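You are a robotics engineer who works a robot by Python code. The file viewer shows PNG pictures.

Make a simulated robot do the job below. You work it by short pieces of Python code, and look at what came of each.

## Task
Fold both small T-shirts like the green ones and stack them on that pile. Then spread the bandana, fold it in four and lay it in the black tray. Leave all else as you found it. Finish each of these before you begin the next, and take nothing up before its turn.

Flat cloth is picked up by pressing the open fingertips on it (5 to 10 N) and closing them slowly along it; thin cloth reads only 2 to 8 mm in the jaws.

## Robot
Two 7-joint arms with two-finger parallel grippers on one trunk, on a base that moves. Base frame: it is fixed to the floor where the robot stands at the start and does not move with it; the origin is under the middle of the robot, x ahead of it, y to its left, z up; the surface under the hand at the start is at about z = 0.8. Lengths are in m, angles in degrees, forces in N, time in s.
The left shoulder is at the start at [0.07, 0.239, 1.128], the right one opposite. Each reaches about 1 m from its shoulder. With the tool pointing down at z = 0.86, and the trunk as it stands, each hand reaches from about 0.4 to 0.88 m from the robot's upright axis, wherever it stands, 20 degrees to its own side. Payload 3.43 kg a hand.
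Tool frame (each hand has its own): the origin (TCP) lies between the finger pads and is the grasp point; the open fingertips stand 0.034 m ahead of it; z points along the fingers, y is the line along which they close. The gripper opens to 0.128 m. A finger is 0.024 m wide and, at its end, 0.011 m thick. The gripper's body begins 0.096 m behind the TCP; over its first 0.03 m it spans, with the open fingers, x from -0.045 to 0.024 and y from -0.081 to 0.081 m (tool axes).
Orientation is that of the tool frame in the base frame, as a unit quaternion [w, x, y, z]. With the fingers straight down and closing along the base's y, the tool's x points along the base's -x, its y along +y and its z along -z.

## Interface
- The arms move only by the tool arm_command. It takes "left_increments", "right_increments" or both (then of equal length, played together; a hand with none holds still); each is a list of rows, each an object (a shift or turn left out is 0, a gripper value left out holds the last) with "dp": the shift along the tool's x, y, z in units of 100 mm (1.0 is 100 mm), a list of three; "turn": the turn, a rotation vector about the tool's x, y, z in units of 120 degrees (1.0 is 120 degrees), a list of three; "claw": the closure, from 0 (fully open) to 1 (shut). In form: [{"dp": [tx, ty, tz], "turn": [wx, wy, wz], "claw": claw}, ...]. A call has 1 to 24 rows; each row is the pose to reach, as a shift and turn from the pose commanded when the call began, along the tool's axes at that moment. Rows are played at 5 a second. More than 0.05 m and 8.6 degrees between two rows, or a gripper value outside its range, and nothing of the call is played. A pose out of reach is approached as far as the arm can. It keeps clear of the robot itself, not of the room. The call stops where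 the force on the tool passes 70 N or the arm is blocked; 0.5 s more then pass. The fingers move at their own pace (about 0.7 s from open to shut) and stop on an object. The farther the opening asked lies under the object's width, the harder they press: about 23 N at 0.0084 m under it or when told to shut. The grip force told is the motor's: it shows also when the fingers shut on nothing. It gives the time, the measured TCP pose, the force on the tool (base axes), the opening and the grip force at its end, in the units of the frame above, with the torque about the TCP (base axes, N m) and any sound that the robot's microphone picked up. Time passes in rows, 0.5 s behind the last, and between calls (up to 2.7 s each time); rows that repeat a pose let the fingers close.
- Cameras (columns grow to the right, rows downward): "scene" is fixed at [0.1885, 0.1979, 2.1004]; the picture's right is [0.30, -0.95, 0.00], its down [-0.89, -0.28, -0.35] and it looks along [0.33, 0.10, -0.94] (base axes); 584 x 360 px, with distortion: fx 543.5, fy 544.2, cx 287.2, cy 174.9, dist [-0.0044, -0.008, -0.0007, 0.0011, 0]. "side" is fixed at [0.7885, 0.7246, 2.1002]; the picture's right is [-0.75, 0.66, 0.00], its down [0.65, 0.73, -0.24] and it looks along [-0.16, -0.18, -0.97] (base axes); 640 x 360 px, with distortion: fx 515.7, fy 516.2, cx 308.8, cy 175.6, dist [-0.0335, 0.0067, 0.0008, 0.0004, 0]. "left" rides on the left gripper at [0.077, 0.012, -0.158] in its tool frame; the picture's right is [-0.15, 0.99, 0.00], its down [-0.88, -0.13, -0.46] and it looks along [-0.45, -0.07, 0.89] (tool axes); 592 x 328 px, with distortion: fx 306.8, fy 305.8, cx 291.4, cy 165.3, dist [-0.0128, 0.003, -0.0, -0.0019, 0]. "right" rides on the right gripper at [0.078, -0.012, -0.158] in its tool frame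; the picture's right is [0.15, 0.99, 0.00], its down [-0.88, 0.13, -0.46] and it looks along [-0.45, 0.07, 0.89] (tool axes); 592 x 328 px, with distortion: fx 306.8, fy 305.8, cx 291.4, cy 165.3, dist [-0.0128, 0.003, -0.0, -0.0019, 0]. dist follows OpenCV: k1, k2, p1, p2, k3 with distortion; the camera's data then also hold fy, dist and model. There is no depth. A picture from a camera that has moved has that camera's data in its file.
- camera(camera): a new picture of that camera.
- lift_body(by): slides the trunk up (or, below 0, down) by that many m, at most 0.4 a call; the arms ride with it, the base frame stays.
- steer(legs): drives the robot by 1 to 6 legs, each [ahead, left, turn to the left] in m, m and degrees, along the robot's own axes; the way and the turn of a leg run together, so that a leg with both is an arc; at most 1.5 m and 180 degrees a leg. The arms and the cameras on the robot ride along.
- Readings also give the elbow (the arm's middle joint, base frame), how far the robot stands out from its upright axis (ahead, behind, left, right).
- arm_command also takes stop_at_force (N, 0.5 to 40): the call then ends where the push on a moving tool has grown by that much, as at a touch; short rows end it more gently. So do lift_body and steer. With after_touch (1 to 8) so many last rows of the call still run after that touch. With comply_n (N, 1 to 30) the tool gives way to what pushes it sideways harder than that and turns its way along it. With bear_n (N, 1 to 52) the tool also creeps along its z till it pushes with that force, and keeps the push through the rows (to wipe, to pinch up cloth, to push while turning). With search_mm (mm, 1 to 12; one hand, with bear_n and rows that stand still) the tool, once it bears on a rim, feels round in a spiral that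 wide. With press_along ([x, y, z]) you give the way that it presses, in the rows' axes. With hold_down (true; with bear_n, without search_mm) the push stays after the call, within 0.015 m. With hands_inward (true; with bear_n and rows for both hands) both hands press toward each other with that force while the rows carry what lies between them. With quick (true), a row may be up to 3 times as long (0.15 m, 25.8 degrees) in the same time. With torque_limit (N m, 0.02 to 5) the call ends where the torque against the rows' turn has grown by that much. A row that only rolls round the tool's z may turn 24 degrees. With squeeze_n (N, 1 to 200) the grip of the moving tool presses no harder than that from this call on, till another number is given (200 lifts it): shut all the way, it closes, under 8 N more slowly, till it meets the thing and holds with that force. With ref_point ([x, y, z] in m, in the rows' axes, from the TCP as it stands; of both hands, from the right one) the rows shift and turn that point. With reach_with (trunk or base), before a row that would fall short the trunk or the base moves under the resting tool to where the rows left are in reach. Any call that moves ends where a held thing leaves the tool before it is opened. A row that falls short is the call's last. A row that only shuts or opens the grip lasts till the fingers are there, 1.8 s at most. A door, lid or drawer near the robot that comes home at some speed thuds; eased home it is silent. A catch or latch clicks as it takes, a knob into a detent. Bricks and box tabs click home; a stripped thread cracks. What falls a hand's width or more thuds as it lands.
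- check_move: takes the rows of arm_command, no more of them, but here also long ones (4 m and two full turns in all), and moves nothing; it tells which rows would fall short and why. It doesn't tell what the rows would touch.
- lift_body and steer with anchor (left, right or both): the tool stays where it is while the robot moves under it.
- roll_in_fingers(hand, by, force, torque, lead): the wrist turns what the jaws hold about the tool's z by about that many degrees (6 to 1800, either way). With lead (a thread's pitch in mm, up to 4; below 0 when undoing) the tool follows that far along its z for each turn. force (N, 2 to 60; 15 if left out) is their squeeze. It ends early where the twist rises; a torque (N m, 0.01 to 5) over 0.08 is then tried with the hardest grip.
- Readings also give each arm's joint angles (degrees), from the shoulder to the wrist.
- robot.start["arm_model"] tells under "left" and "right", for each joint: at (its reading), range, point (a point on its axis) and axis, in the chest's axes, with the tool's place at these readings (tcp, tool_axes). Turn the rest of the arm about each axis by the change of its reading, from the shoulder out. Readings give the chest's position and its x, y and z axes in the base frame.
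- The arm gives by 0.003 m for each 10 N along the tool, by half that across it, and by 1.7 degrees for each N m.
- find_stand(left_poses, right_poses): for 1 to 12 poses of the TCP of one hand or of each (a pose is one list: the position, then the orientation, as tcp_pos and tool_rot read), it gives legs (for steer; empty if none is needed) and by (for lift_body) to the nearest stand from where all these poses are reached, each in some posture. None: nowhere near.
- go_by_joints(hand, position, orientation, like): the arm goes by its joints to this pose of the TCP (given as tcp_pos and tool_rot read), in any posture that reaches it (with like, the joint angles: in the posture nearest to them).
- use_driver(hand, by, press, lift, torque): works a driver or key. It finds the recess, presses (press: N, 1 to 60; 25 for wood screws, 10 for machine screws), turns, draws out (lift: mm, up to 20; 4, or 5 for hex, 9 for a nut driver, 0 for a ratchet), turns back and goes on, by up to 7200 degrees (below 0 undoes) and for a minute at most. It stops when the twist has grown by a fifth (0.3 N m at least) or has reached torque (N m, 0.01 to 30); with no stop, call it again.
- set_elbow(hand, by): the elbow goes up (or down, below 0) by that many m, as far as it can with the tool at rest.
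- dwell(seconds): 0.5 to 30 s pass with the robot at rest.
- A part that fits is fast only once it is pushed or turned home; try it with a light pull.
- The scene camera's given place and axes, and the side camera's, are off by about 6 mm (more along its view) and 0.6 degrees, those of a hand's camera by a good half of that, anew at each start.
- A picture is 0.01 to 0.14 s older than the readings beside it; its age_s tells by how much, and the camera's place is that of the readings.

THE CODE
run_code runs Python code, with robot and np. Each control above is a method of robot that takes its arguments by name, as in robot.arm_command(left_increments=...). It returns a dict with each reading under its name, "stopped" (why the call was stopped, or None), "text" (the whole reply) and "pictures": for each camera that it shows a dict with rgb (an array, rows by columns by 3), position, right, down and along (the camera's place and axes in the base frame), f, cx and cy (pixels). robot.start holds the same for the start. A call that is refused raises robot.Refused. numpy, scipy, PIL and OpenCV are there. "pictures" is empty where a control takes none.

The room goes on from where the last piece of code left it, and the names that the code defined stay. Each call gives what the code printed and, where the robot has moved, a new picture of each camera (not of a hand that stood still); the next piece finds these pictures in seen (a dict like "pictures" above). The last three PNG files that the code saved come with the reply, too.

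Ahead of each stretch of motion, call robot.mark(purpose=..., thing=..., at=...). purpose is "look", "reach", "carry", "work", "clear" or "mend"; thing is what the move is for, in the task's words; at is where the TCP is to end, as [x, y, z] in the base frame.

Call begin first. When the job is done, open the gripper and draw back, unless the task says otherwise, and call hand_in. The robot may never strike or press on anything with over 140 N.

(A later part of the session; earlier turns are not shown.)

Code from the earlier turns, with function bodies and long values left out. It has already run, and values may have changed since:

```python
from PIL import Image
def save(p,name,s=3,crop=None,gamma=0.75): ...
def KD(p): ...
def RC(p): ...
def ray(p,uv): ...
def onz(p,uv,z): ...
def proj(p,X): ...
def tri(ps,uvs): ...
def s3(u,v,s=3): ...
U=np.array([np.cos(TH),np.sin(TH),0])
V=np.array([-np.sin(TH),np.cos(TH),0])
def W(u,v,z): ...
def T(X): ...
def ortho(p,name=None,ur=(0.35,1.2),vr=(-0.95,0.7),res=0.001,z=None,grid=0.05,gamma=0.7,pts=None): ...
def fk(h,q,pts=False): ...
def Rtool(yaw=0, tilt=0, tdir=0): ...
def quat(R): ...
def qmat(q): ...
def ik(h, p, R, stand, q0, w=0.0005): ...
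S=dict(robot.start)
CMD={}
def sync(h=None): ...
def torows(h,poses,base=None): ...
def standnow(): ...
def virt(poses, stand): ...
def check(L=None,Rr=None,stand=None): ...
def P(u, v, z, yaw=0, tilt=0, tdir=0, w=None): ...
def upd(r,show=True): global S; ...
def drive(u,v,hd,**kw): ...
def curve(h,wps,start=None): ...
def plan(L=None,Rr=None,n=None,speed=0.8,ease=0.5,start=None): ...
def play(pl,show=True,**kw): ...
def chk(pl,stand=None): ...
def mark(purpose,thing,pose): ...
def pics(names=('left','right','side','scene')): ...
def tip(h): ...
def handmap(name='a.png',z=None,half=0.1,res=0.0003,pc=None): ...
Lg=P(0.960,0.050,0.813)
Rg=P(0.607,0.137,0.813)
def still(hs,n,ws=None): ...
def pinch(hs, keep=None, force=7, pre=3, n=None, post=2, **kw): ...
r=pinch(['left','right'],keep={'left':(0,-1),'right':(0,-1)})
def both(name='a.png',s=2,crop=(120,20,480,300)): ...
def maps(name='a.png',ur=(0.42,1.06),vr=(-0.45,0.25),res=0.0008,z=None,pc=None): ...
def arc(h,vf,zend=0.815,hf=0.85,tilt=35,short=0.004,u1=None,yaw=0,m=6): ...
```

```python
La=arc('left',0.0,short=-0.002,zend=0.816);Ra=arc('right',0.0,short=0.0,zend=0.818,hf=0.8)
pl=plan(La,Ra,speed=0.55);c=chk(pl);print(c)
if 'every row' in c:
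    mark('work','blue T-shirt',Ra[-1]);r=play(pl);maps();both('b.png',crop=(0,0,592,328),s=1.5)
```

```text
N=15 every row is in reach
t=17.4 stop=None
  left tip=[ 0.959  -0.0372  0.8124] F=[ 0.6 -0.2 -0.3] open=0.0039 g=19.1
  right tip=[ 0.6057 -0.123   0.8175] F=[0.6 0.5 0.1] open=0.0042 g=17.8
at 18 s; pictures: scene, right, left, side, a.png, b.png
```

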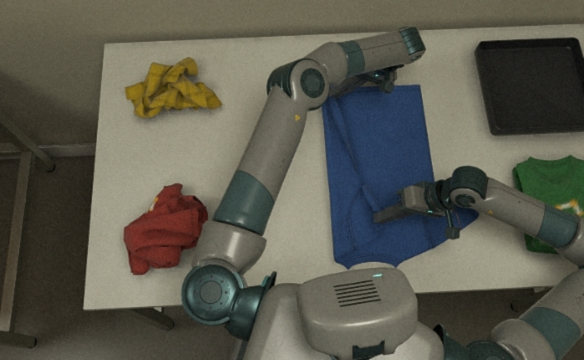

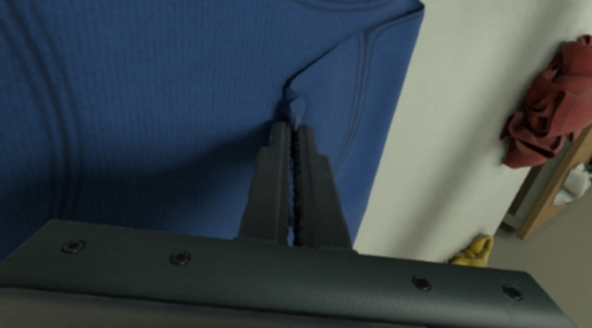

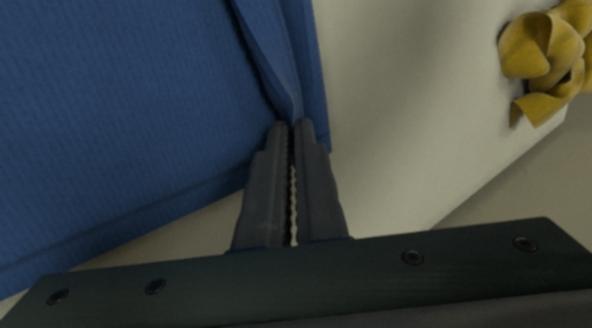

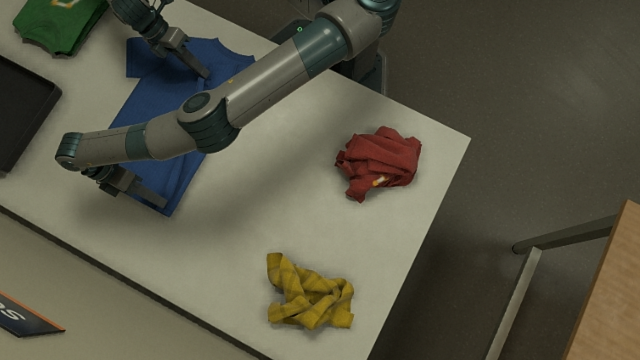

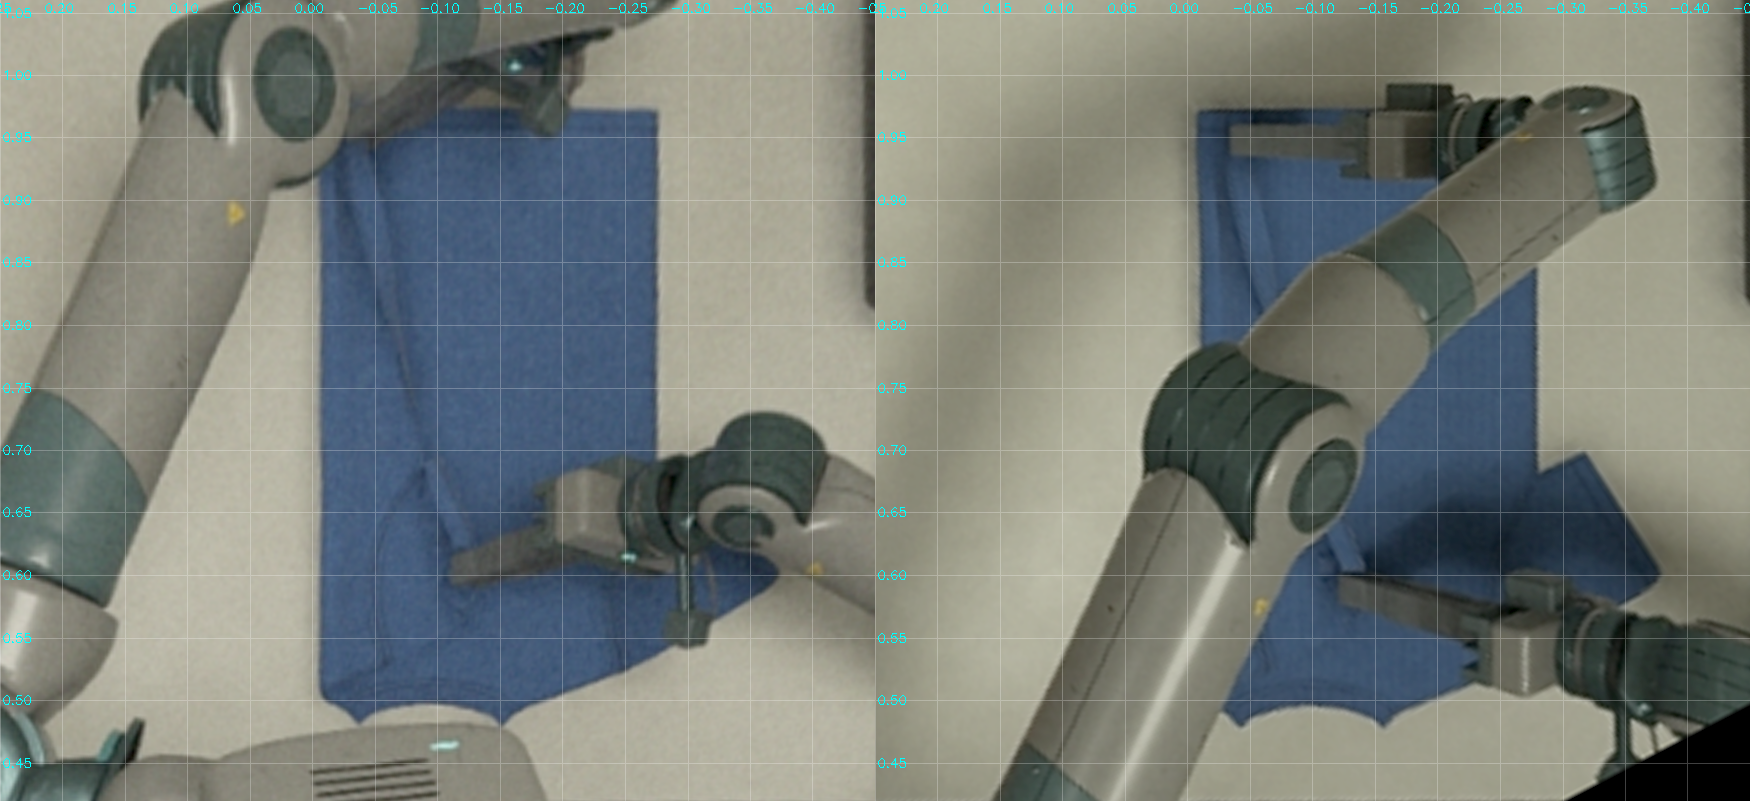

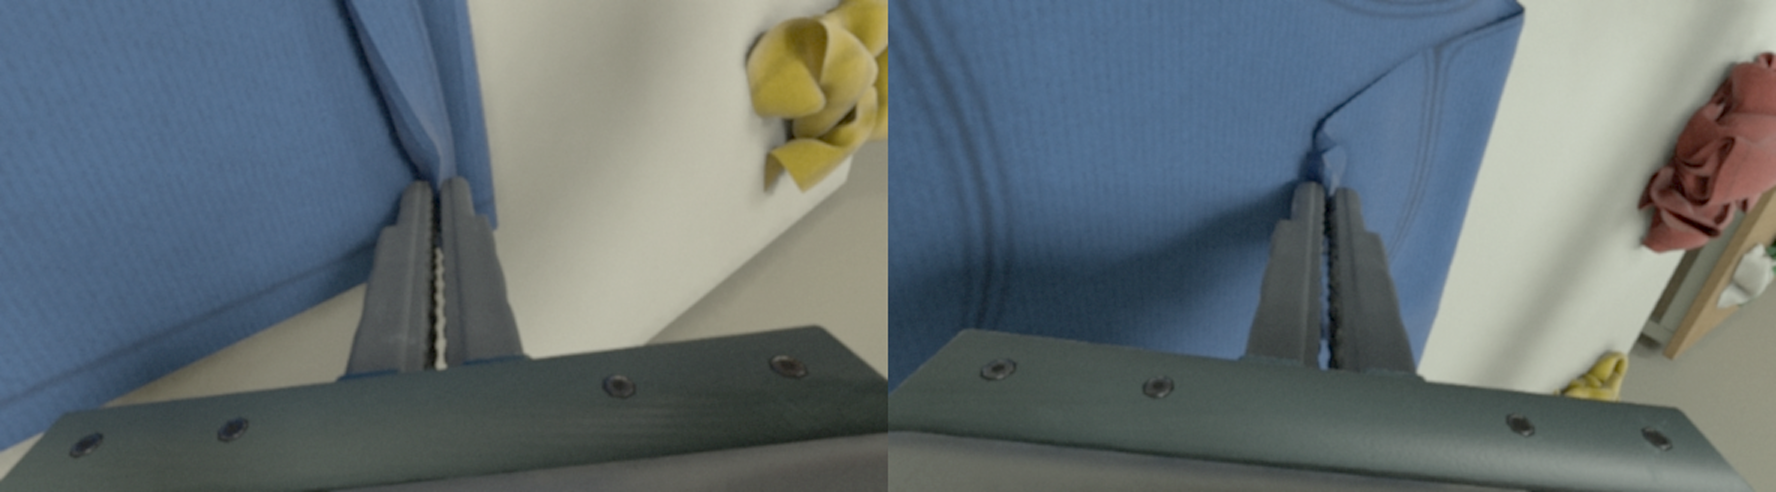

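```python
tl,tr=tip('left'),tip('right')
La=[P(0.959,-0.047,0.822,0,28,90,w=0.03),P(0.959,-0.06,0.823,0,15,90,w=0.04)]
Ra=[P(0.606,-0.133,0.824,0,28,90,w=0.03),P(0.606,-0.146,0.824,0,15,90,w=0.04)]
mark('clear','blue T-shirt',Ra[-1]);r=play(plan(La,Ra,n=6));maps();both('b.png',crop=(0,0,592,328),s=1.5)
```

```text
t=19.3 stop=None
  left tip=[ 0.9589 -0.0597  0.8193] F=[ 0.5 -0.2 -0.7] open=0.0395 g=0.0
  right tip=[ 0.6058 -0.1467  0.8233] F=[ 0.5  0.5 -0.4] open=0.0403 g=0.0
at 19 s; pictures: scene, right, left, side, a.png, b.png
```

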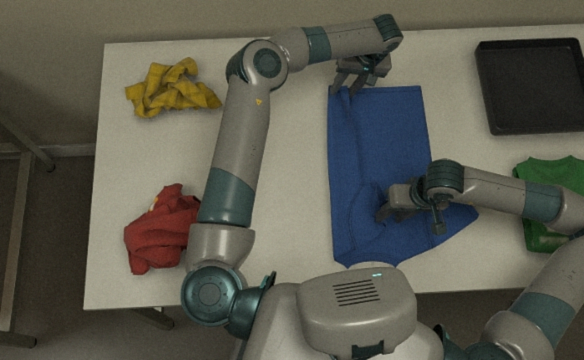

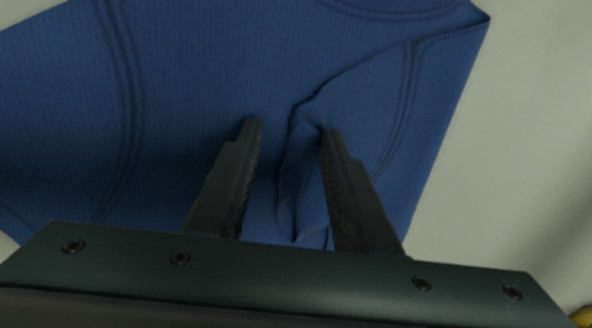

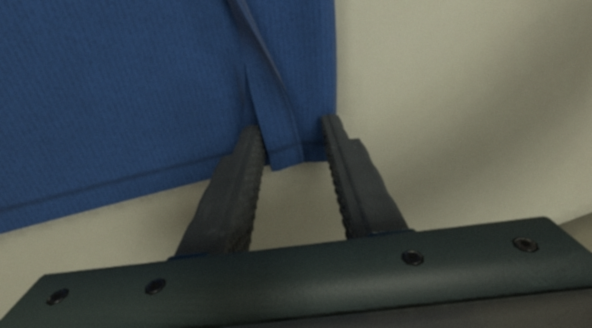

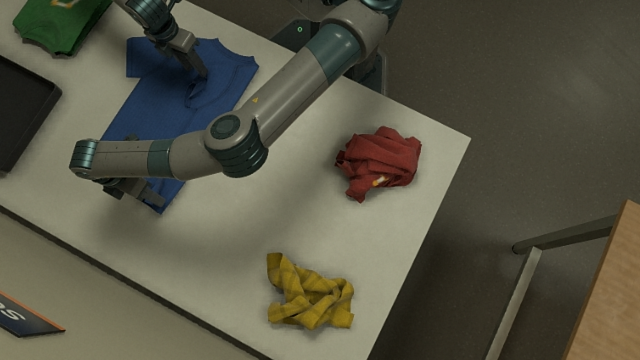

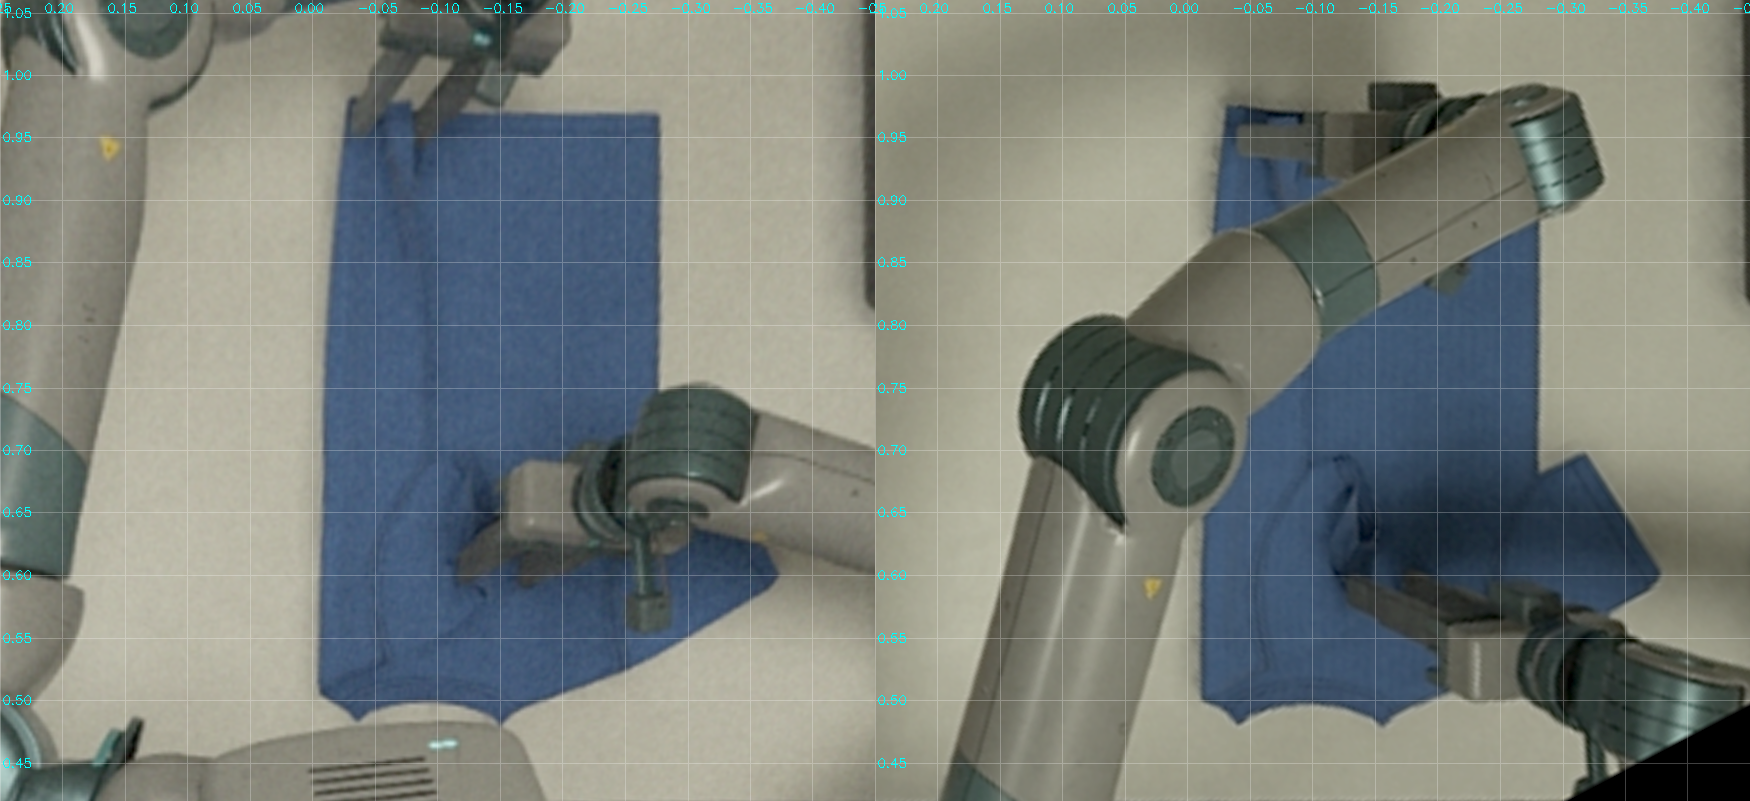

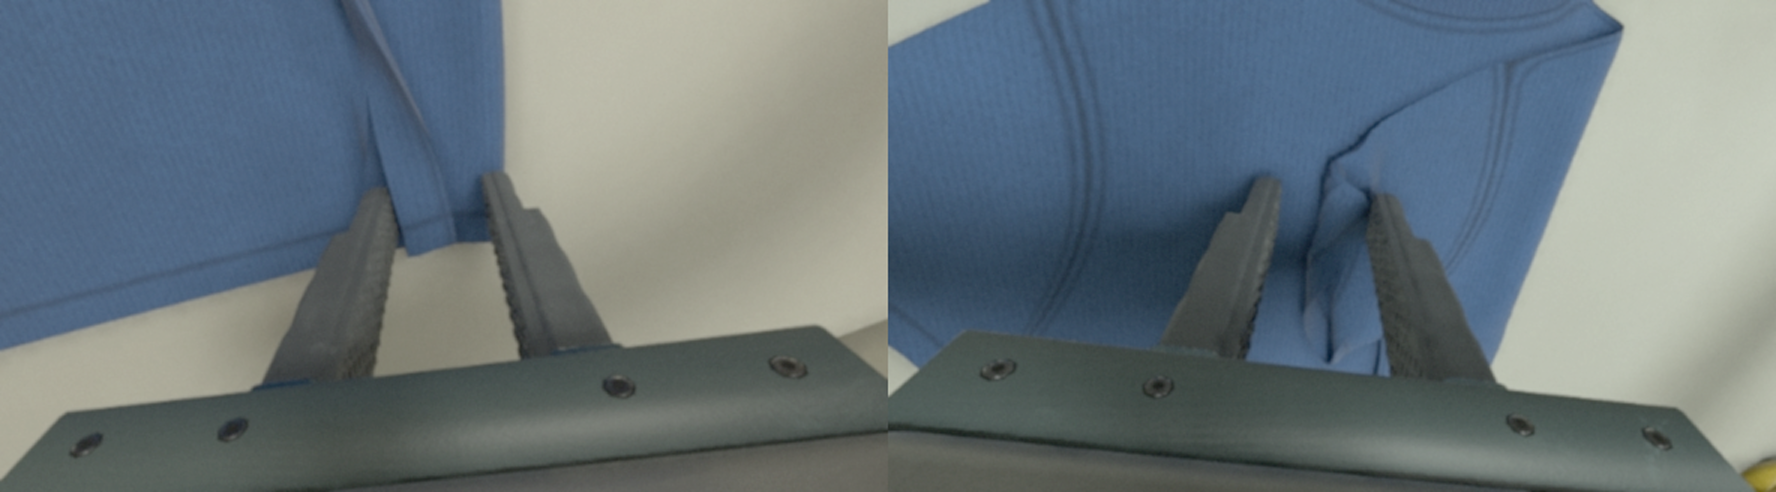

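```python
pc=pics()
handmap(pc=pc,z=0.81,half=0.11,res=0.00027)
save(pc['left'],'b.png',s=5,crop=(200,0,400,200),gamma=0.5)
save(pc['right'],'c.png',s=4,crop=(200,40,450,260),gamma=0.5)
```

```text
at 19 s; pictures: a.png, b.png, c.png
```

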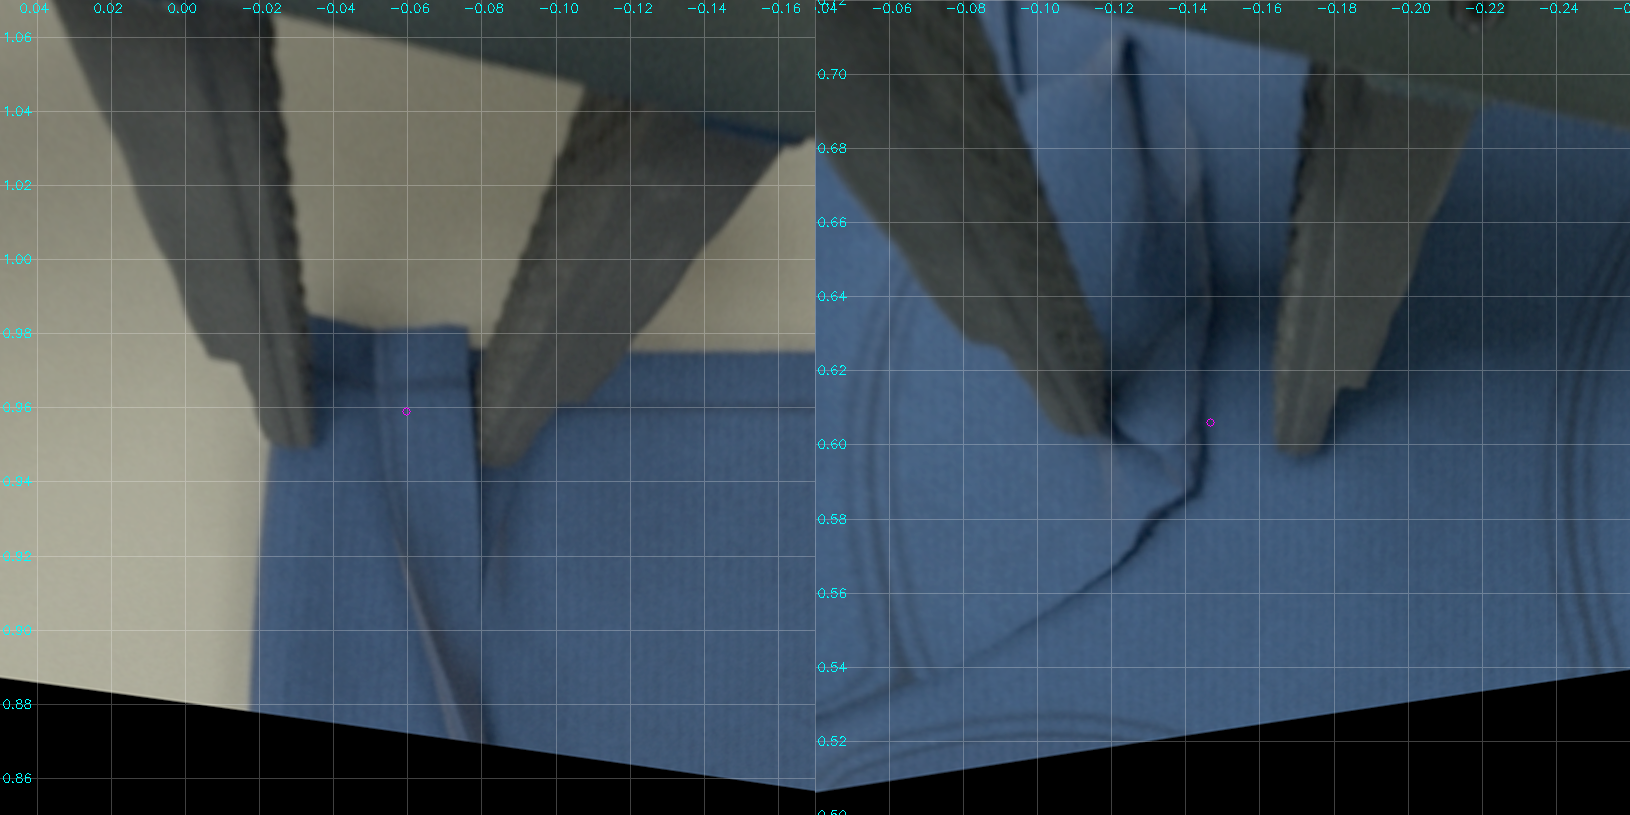

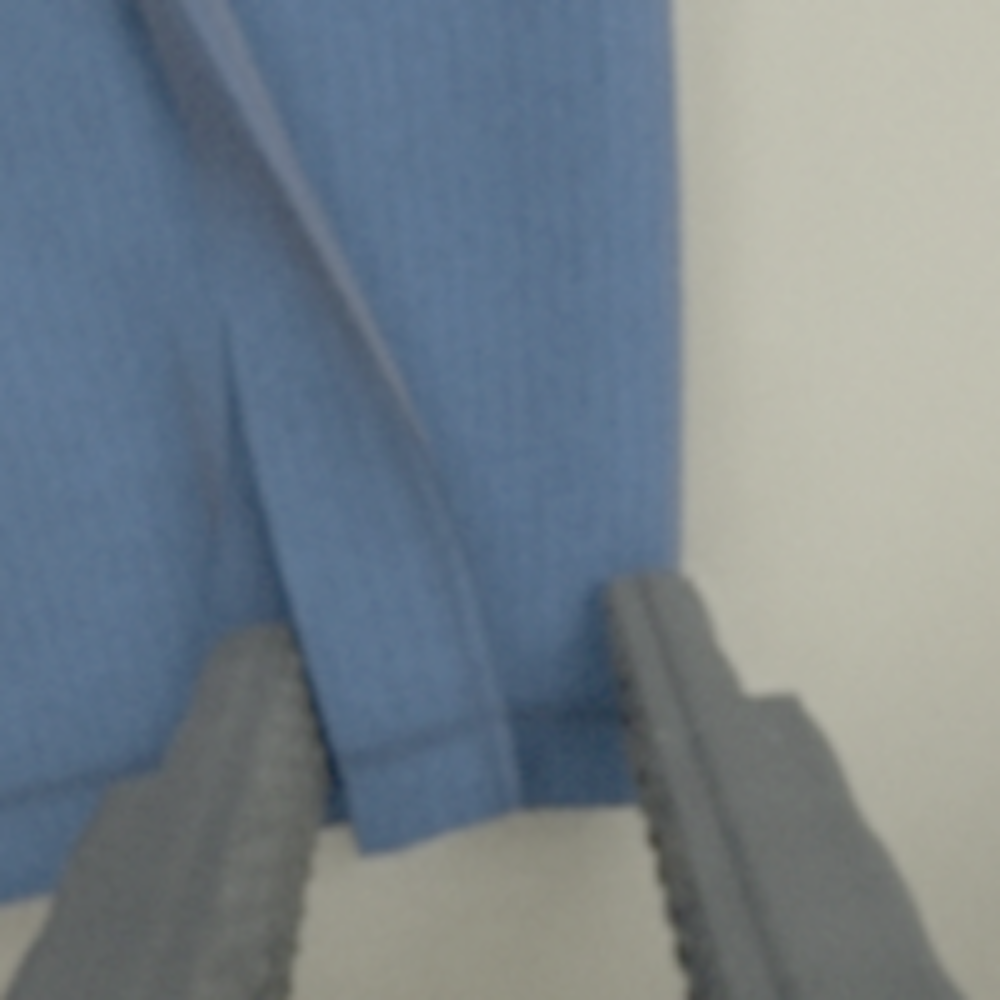

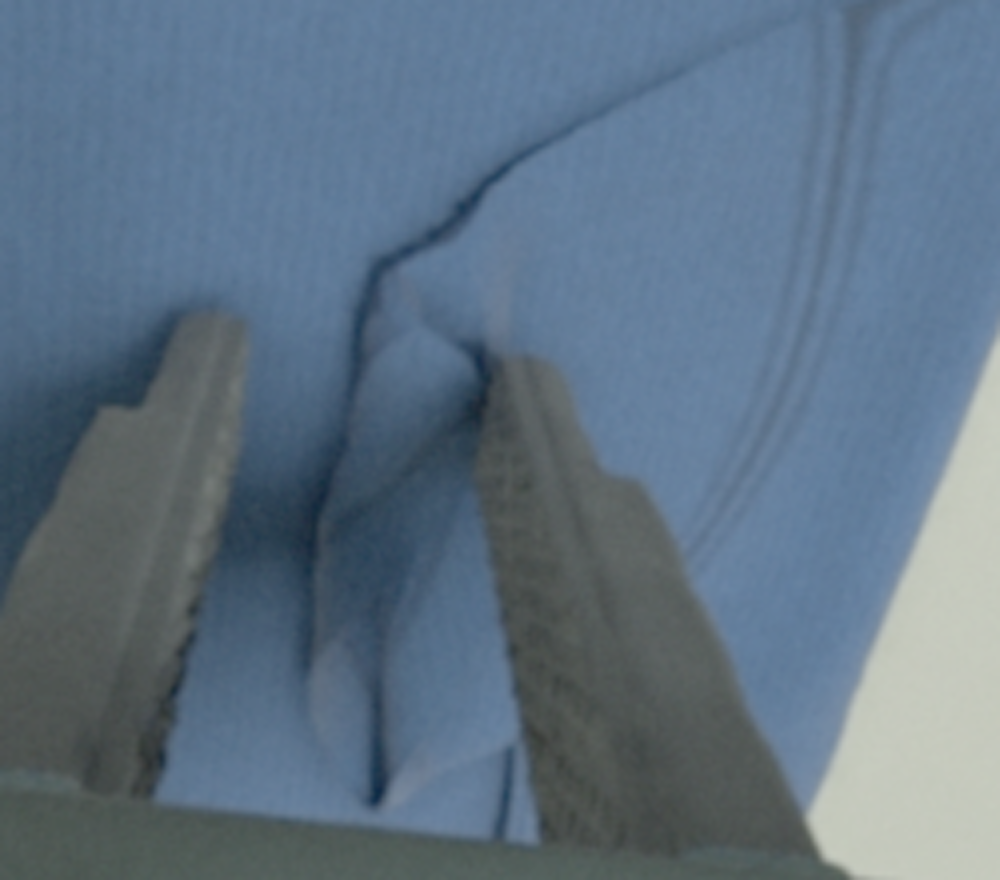

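```python
La=[P(0.959,-0.062,0.823,0,7,90),P(0.959,-0.085,0.820),P(0.959,-0.125,0.822),P(0.959,-0.16,0.85)]
Ra=[P(0.606,-0.143,0.818,0,5,90),P(0.606,-0.165,0.815),P(0.606,-0.21,0.815),P(0.606,-0.25,0.85)]
pl=plan(La,Ra,n=12);c=chk(pl);print(c)
if 'every row' in c:
    mark('work','blue T-shirt',Ra[-1]);r=play(pl);maps();both('b.png',crop=(0,0,592,328),s=1.5)
```

```text
N=12 every row is in reach
t=22.2 stop=None
  left tip=[ 0.9585 -0.1602  0.846 ] F=[ 1.  -0.2 -0.5] open=0.0395 g=0.0
  right tip=[ 0.6058 -0.2515  0.8495] F=[ 0.5  0.4 -0.3] open=0.0403 g=0.1
at 22 s; pictures: scene, right, left, side, a.png, b.png
```

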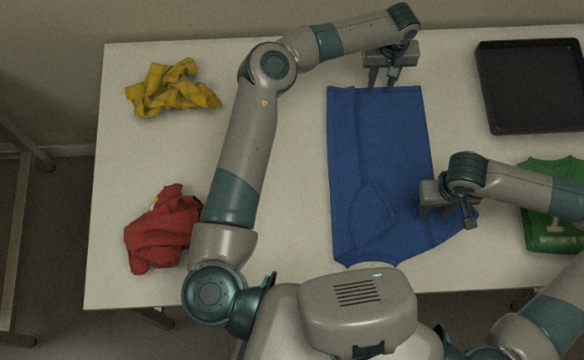

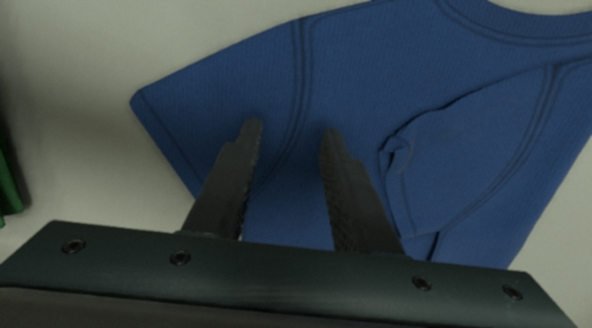

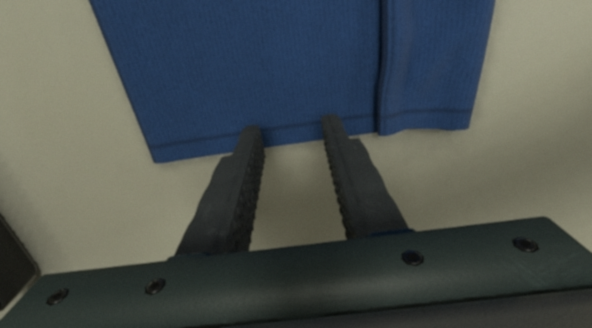

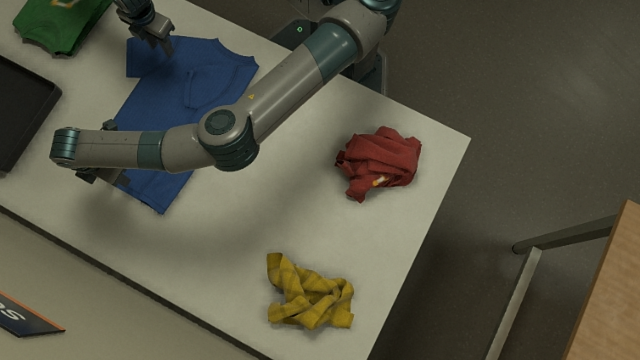

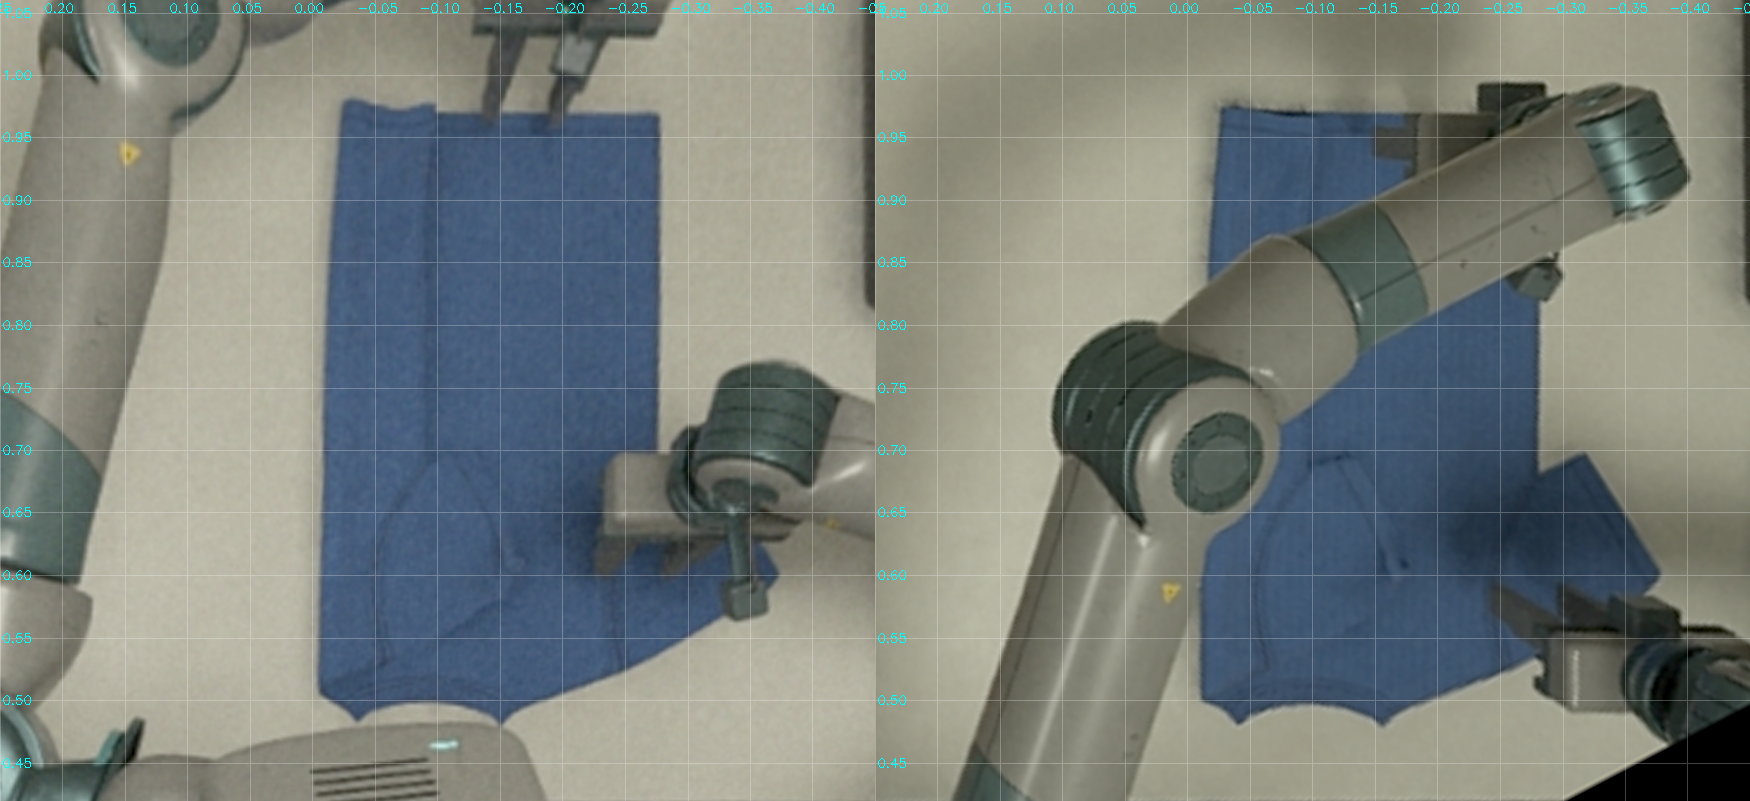

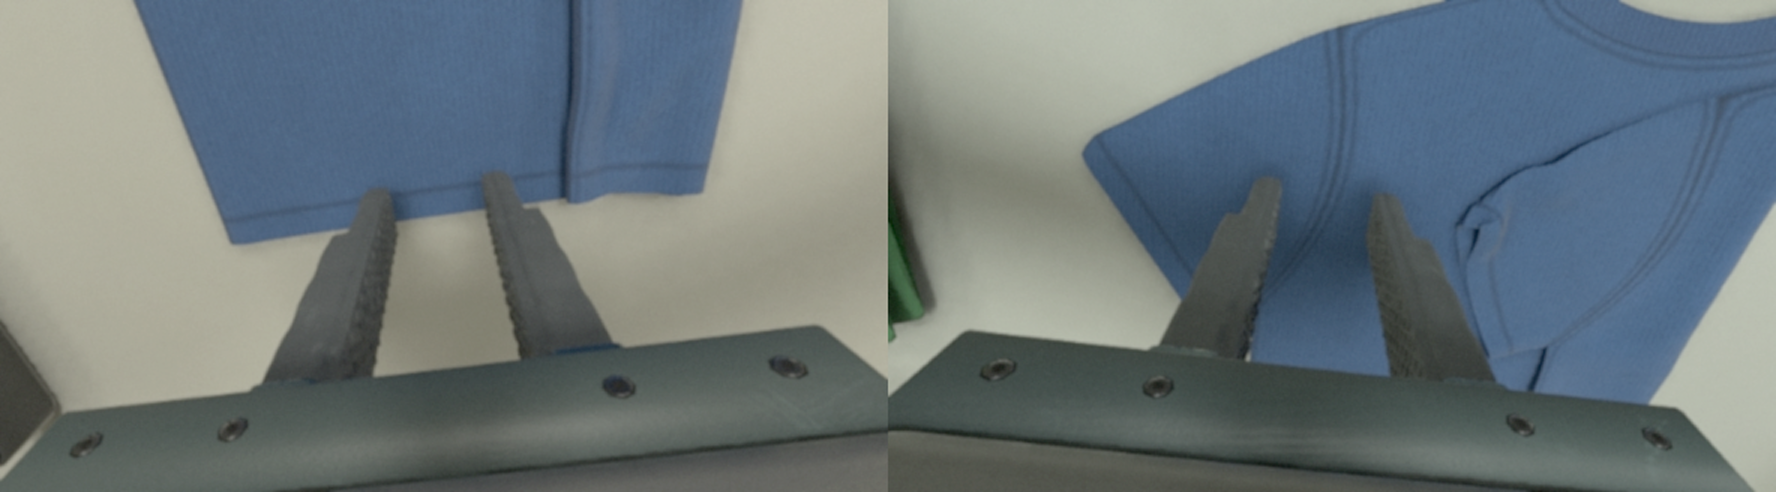

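```python
handmap(z=0.804,half=0.15,res=0.0004)
```

```text
at 22 s; pictures: a.png
```

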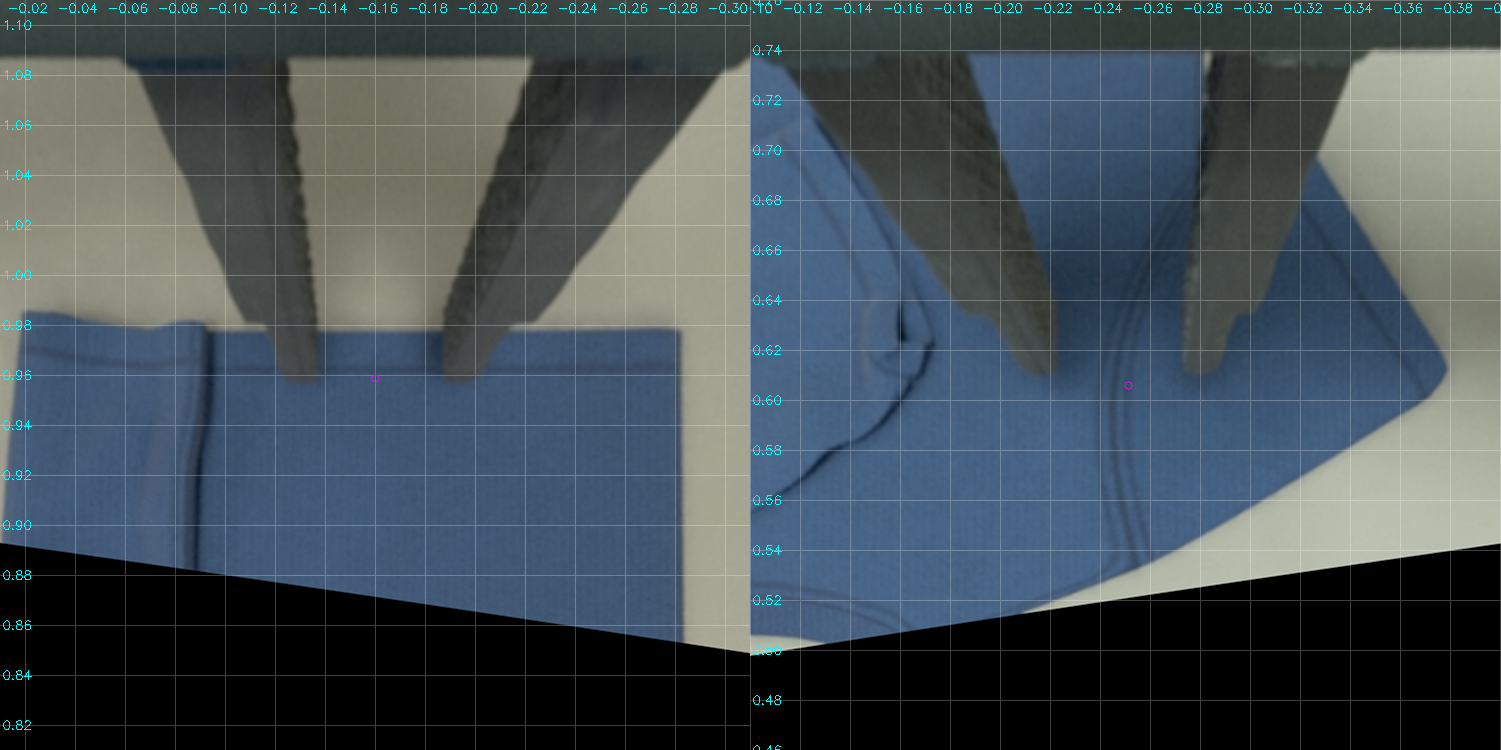

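```python
def pinch(hs,keep=None,force=7,pre=5,n=None,post=2,lag=1,**kw):
    w0={h:S[h+'_opening'] for h in hs}
    n=n or max(4,int(np.ceil(max(w0.values())/0.007)))
    pl={}
    for h in hs:
        p,R,wc=CMD[h];d=np.zeros(3)
        if keep and keep.get(h) is not None: d=keep[h][0]*U+keep[h][1]*V
        ws=[wc]*pre+[w0[h]*(1-i/n) for i in range(1,n+1)]+[0.0]*post
        sh=[0.0]*pre+[(w0[h]-max(w0[h]*(1-i/n),0.005))/2 for i in range(1,n+1)];sh+=[sh[-1]]*(post+lag);sh=sh[lag:]
        pl[h]=[(p+d*s,R,w) for s,w in zip(sh,ws)]
    return play(pl,bear_n=force,**kw)
La=[P(0.959,-0.245,0.835,w=0.032),P(0.959,-0.256,0.812)]
Ra=[P(0.608,-0.335,0.835,w=0.036),P(0.608,-0.345,0.809)]
pl=plan(La,Ra,n=6);c=chk(pl);print(c)
if 'every row' in c:
    mark('reach','blue T-shirt',Ra[-1]);r=play(pl)
    mark('work','blue T-shirt',Ra[-1]);r=pinch(['left','right'],keep={'left':(0,1),'right':(0,1)})
    maps();both('b.png',crop=(0,0,592,328),s=1.5)
```

```text
N=6 every row is in reach
t=24.1 stop=None
  left tip=[ 0.9593 -0.2568  0.8076] F=[ 1.1 -0.3 -0.1] open=0.0325 g=0.0
  right tip=[ 0.6075 -0.3465  0.809 ] F=[ 0.1  0.6 -0.1] open=0.0372 g=0.1
t=31.6 stop=None
  left tip=[ 0.9592 -0.2434  0.8017] F=[ 1.8 -1.3  6.7] open=0.0067 g=3.0
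  right tip=[ 0.6079 -0.3309  0.8022] F=[-0.6 -0.8  7.3] open=0.0039 g=23.0
at 33 s; pictures: scene, right, left, side, a.png, b.png
```

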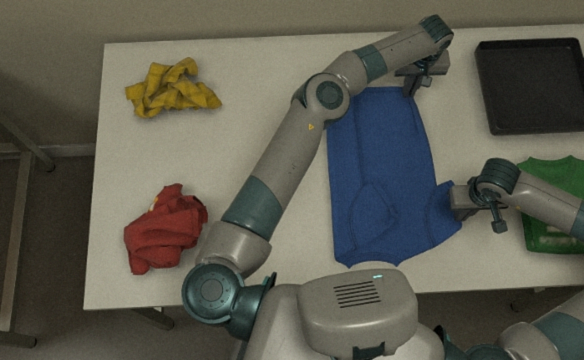

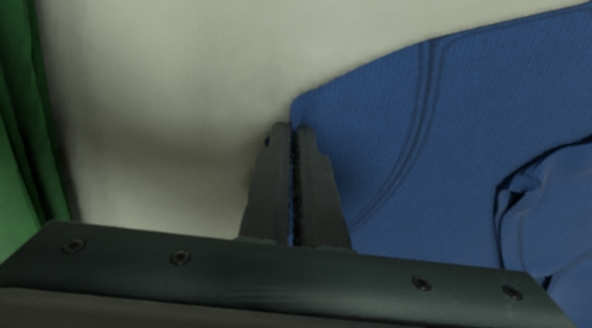

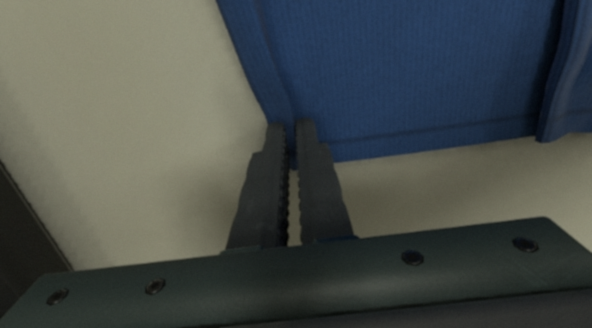

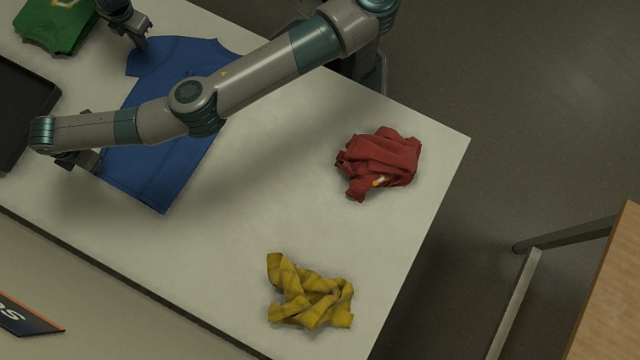

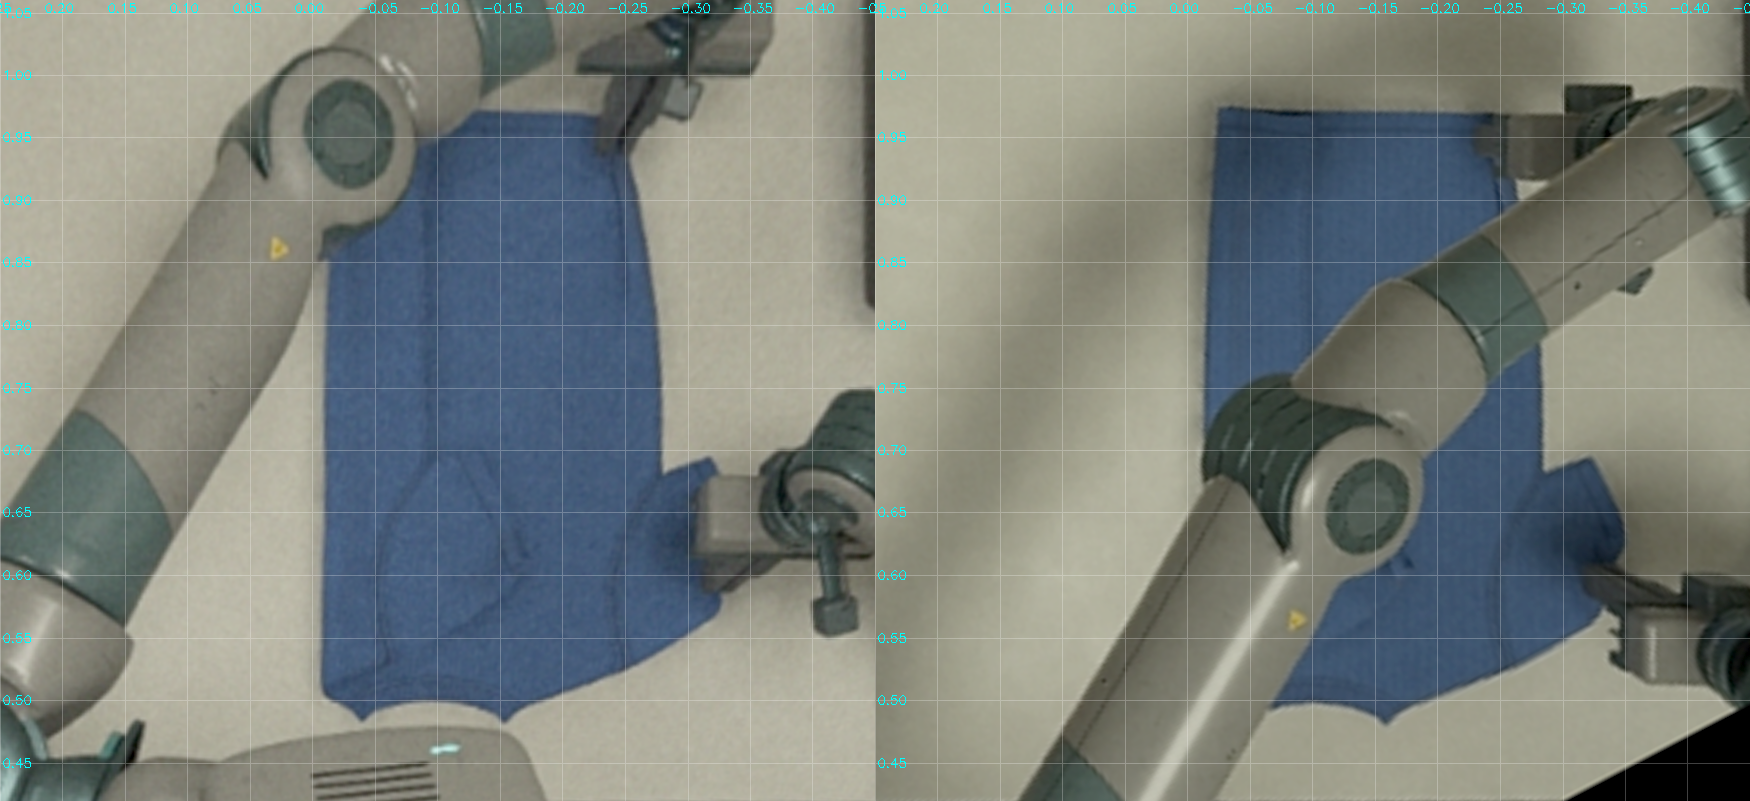

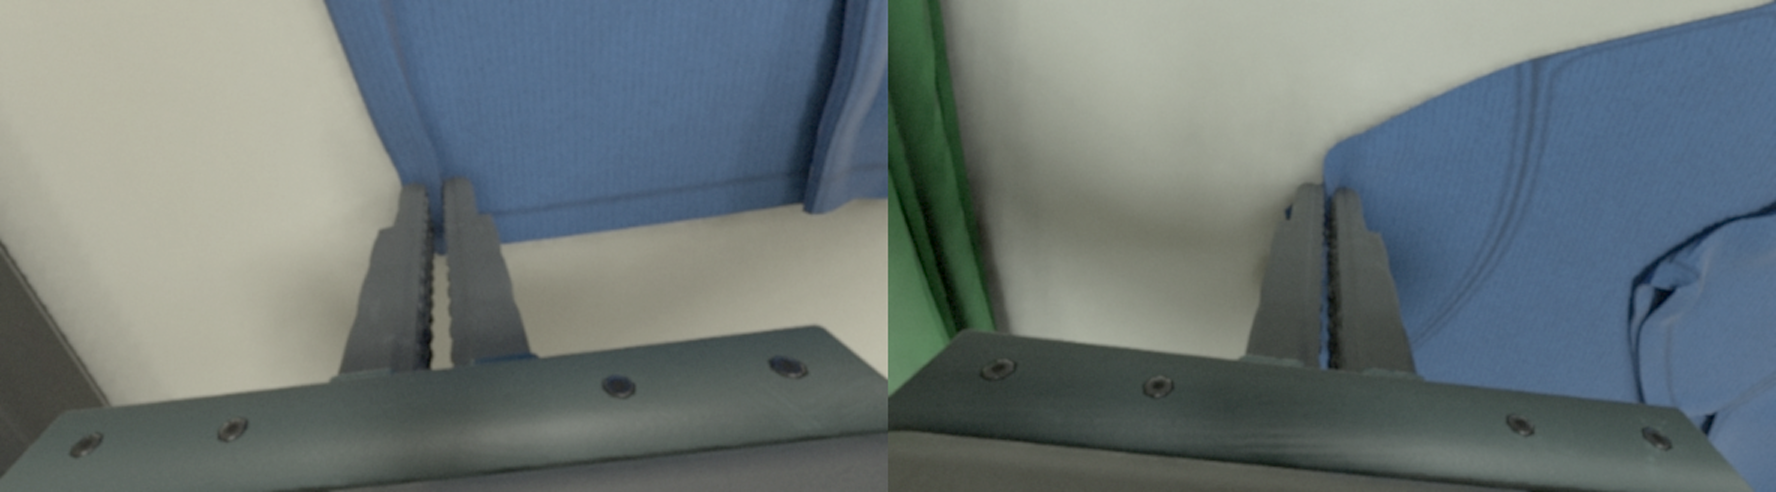

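```python
print(r['text']);r2=robot.camera(camera='left');print(r2['text']);print([k for k in r2])
```

```text
clock: 31.6
left_tcp_pos: [0.9841, 0.1043, 0.8357]
left_tool_rot: [0.0, -0.175, 0.984, 0.003]
left_wrist_force: [2.1, -0.6, 6.7]
left_mean force: [1.93, -0.21, 6.94]
left_torque: [-0.1, 0.17, -0.01]
left_opening: 0.0067
left_grip_force: 3.0
left_joint angles: [91.8, -4.8, -111.2, 37.3, 108.1, -78.7, 59.9]
left_elbow: [0.705, 0.293, 1.13]
right_tcp_pos: [0.6849, -0.0992, 0.8362]
right_tool_rot: [0.0, -0.175, 0.985, -0.004]
right_wrist_force: [-0.3, -1.0, 7.3]
right_mean force: [-0.13, -1.54, 6.99]
right_torque: [0.03, -0.01, 0.0]
right_opening: 0.0039
right_grip_force: 23.0
right_joint angles: [79.4, 48.8, -86.5, 127.9, -98.5, 91.2, -120.9]
right_elbow: [0.586, -0.421, 1.074]
left joints allow a turn about the tool's z of: [230.0, -110.0]
right joints allow a turn about the tool's z of: [300.0, -50.0]
trunk travel left (down, up): [-0.608, 0.332]
robot x, y, heading: [0.2094, 0.1185, 0.2]
stands out: [0.83, 0.3, 0.3, 0.61]
chest position: [0.2154, 0.1162, 1.1285]
chest axes: [[1.0, 0.0044, -0.0033], [-0.0044, 1.0, 0.0013], [0.0033, -0.0013, 1.0]]
taken
['stopped', 'text', 'taken', 'pictures']
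at 33 s; pictures: none, as the robot has not moved
```

```python
CMD['left'][2]=0.0;CMD['right'][2]=0.0
r=play(still(['left'],2))
if S['left_grip_force']>10 and S['left_opening']>0.002:
    La=arc('left',-0.204,short=0.0,zend=0.822,tilt=25);Ra=arc('right',-0.206,short=0.0,zend=0.823,hf=0.8,tilt=25)
    pl=plan(La,Ra,speed=0.55);c=chk(pl);print(c)
    if 'every row' in c:
        mark('work','blue T-shirt',Ra[-1]);r=play(pl);maps();both('b.png',crop=(0,0,592,328),s=1.5)
```

```text
t=33.2 stop=None
  left tip=[ 0.9593 -0.2435  0.8017] F=[ 1.7 -0.9  7. ] open=0.0067 g=2.9
  right tip=[ 0.6079 -0.3309  0.8022] F=[-0.7 -0.6  6.1] open=0.0039 g=22.8
at 33 s; pictures: scene, side
```

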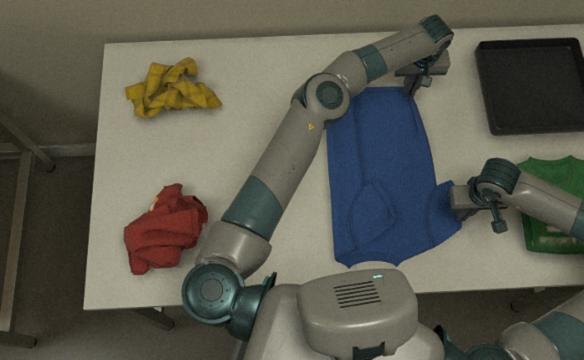

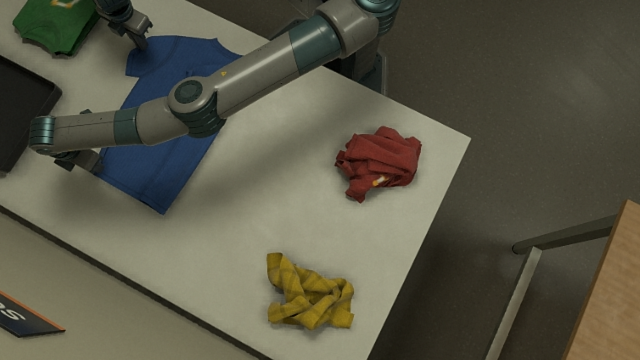

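```python
mark('mend','blue T-shirt',CMD['left'])
r=play(still(['left'],3,[0.0125,0.0,0.0]))
if S['left_grip_force']>10 and S['left_opening']>0.002:
    La=arc('left',-0.204,short=0.0,zend=0.822,tilt=25);Ra=arc('right',-0.206,short=0.0,zend=0.823,hf=0.8,tilt=25)
    pl=plan(La,Ra,speed=0.55);c=chk(pl);print(c)
    if 'every row' in c:
        mark('work','blue T-shirt',Ra[-1]);r=play(pl);maps();both('b.png',crop=(0,0,592,328),s=1.5)
```

```text
t=40.5 stop=None
  left tip=[ 0.9593 -0.2437  0.8027] F=[ 1.4 -0.6 -0.3] open=0.0050 g=6.1
  right tip=[ 0.608  -0.331   0.8022] F=[-1.  -0.4  6.7] open=0.0039 g=23.3
at 41 s; pictures: scene, side
```

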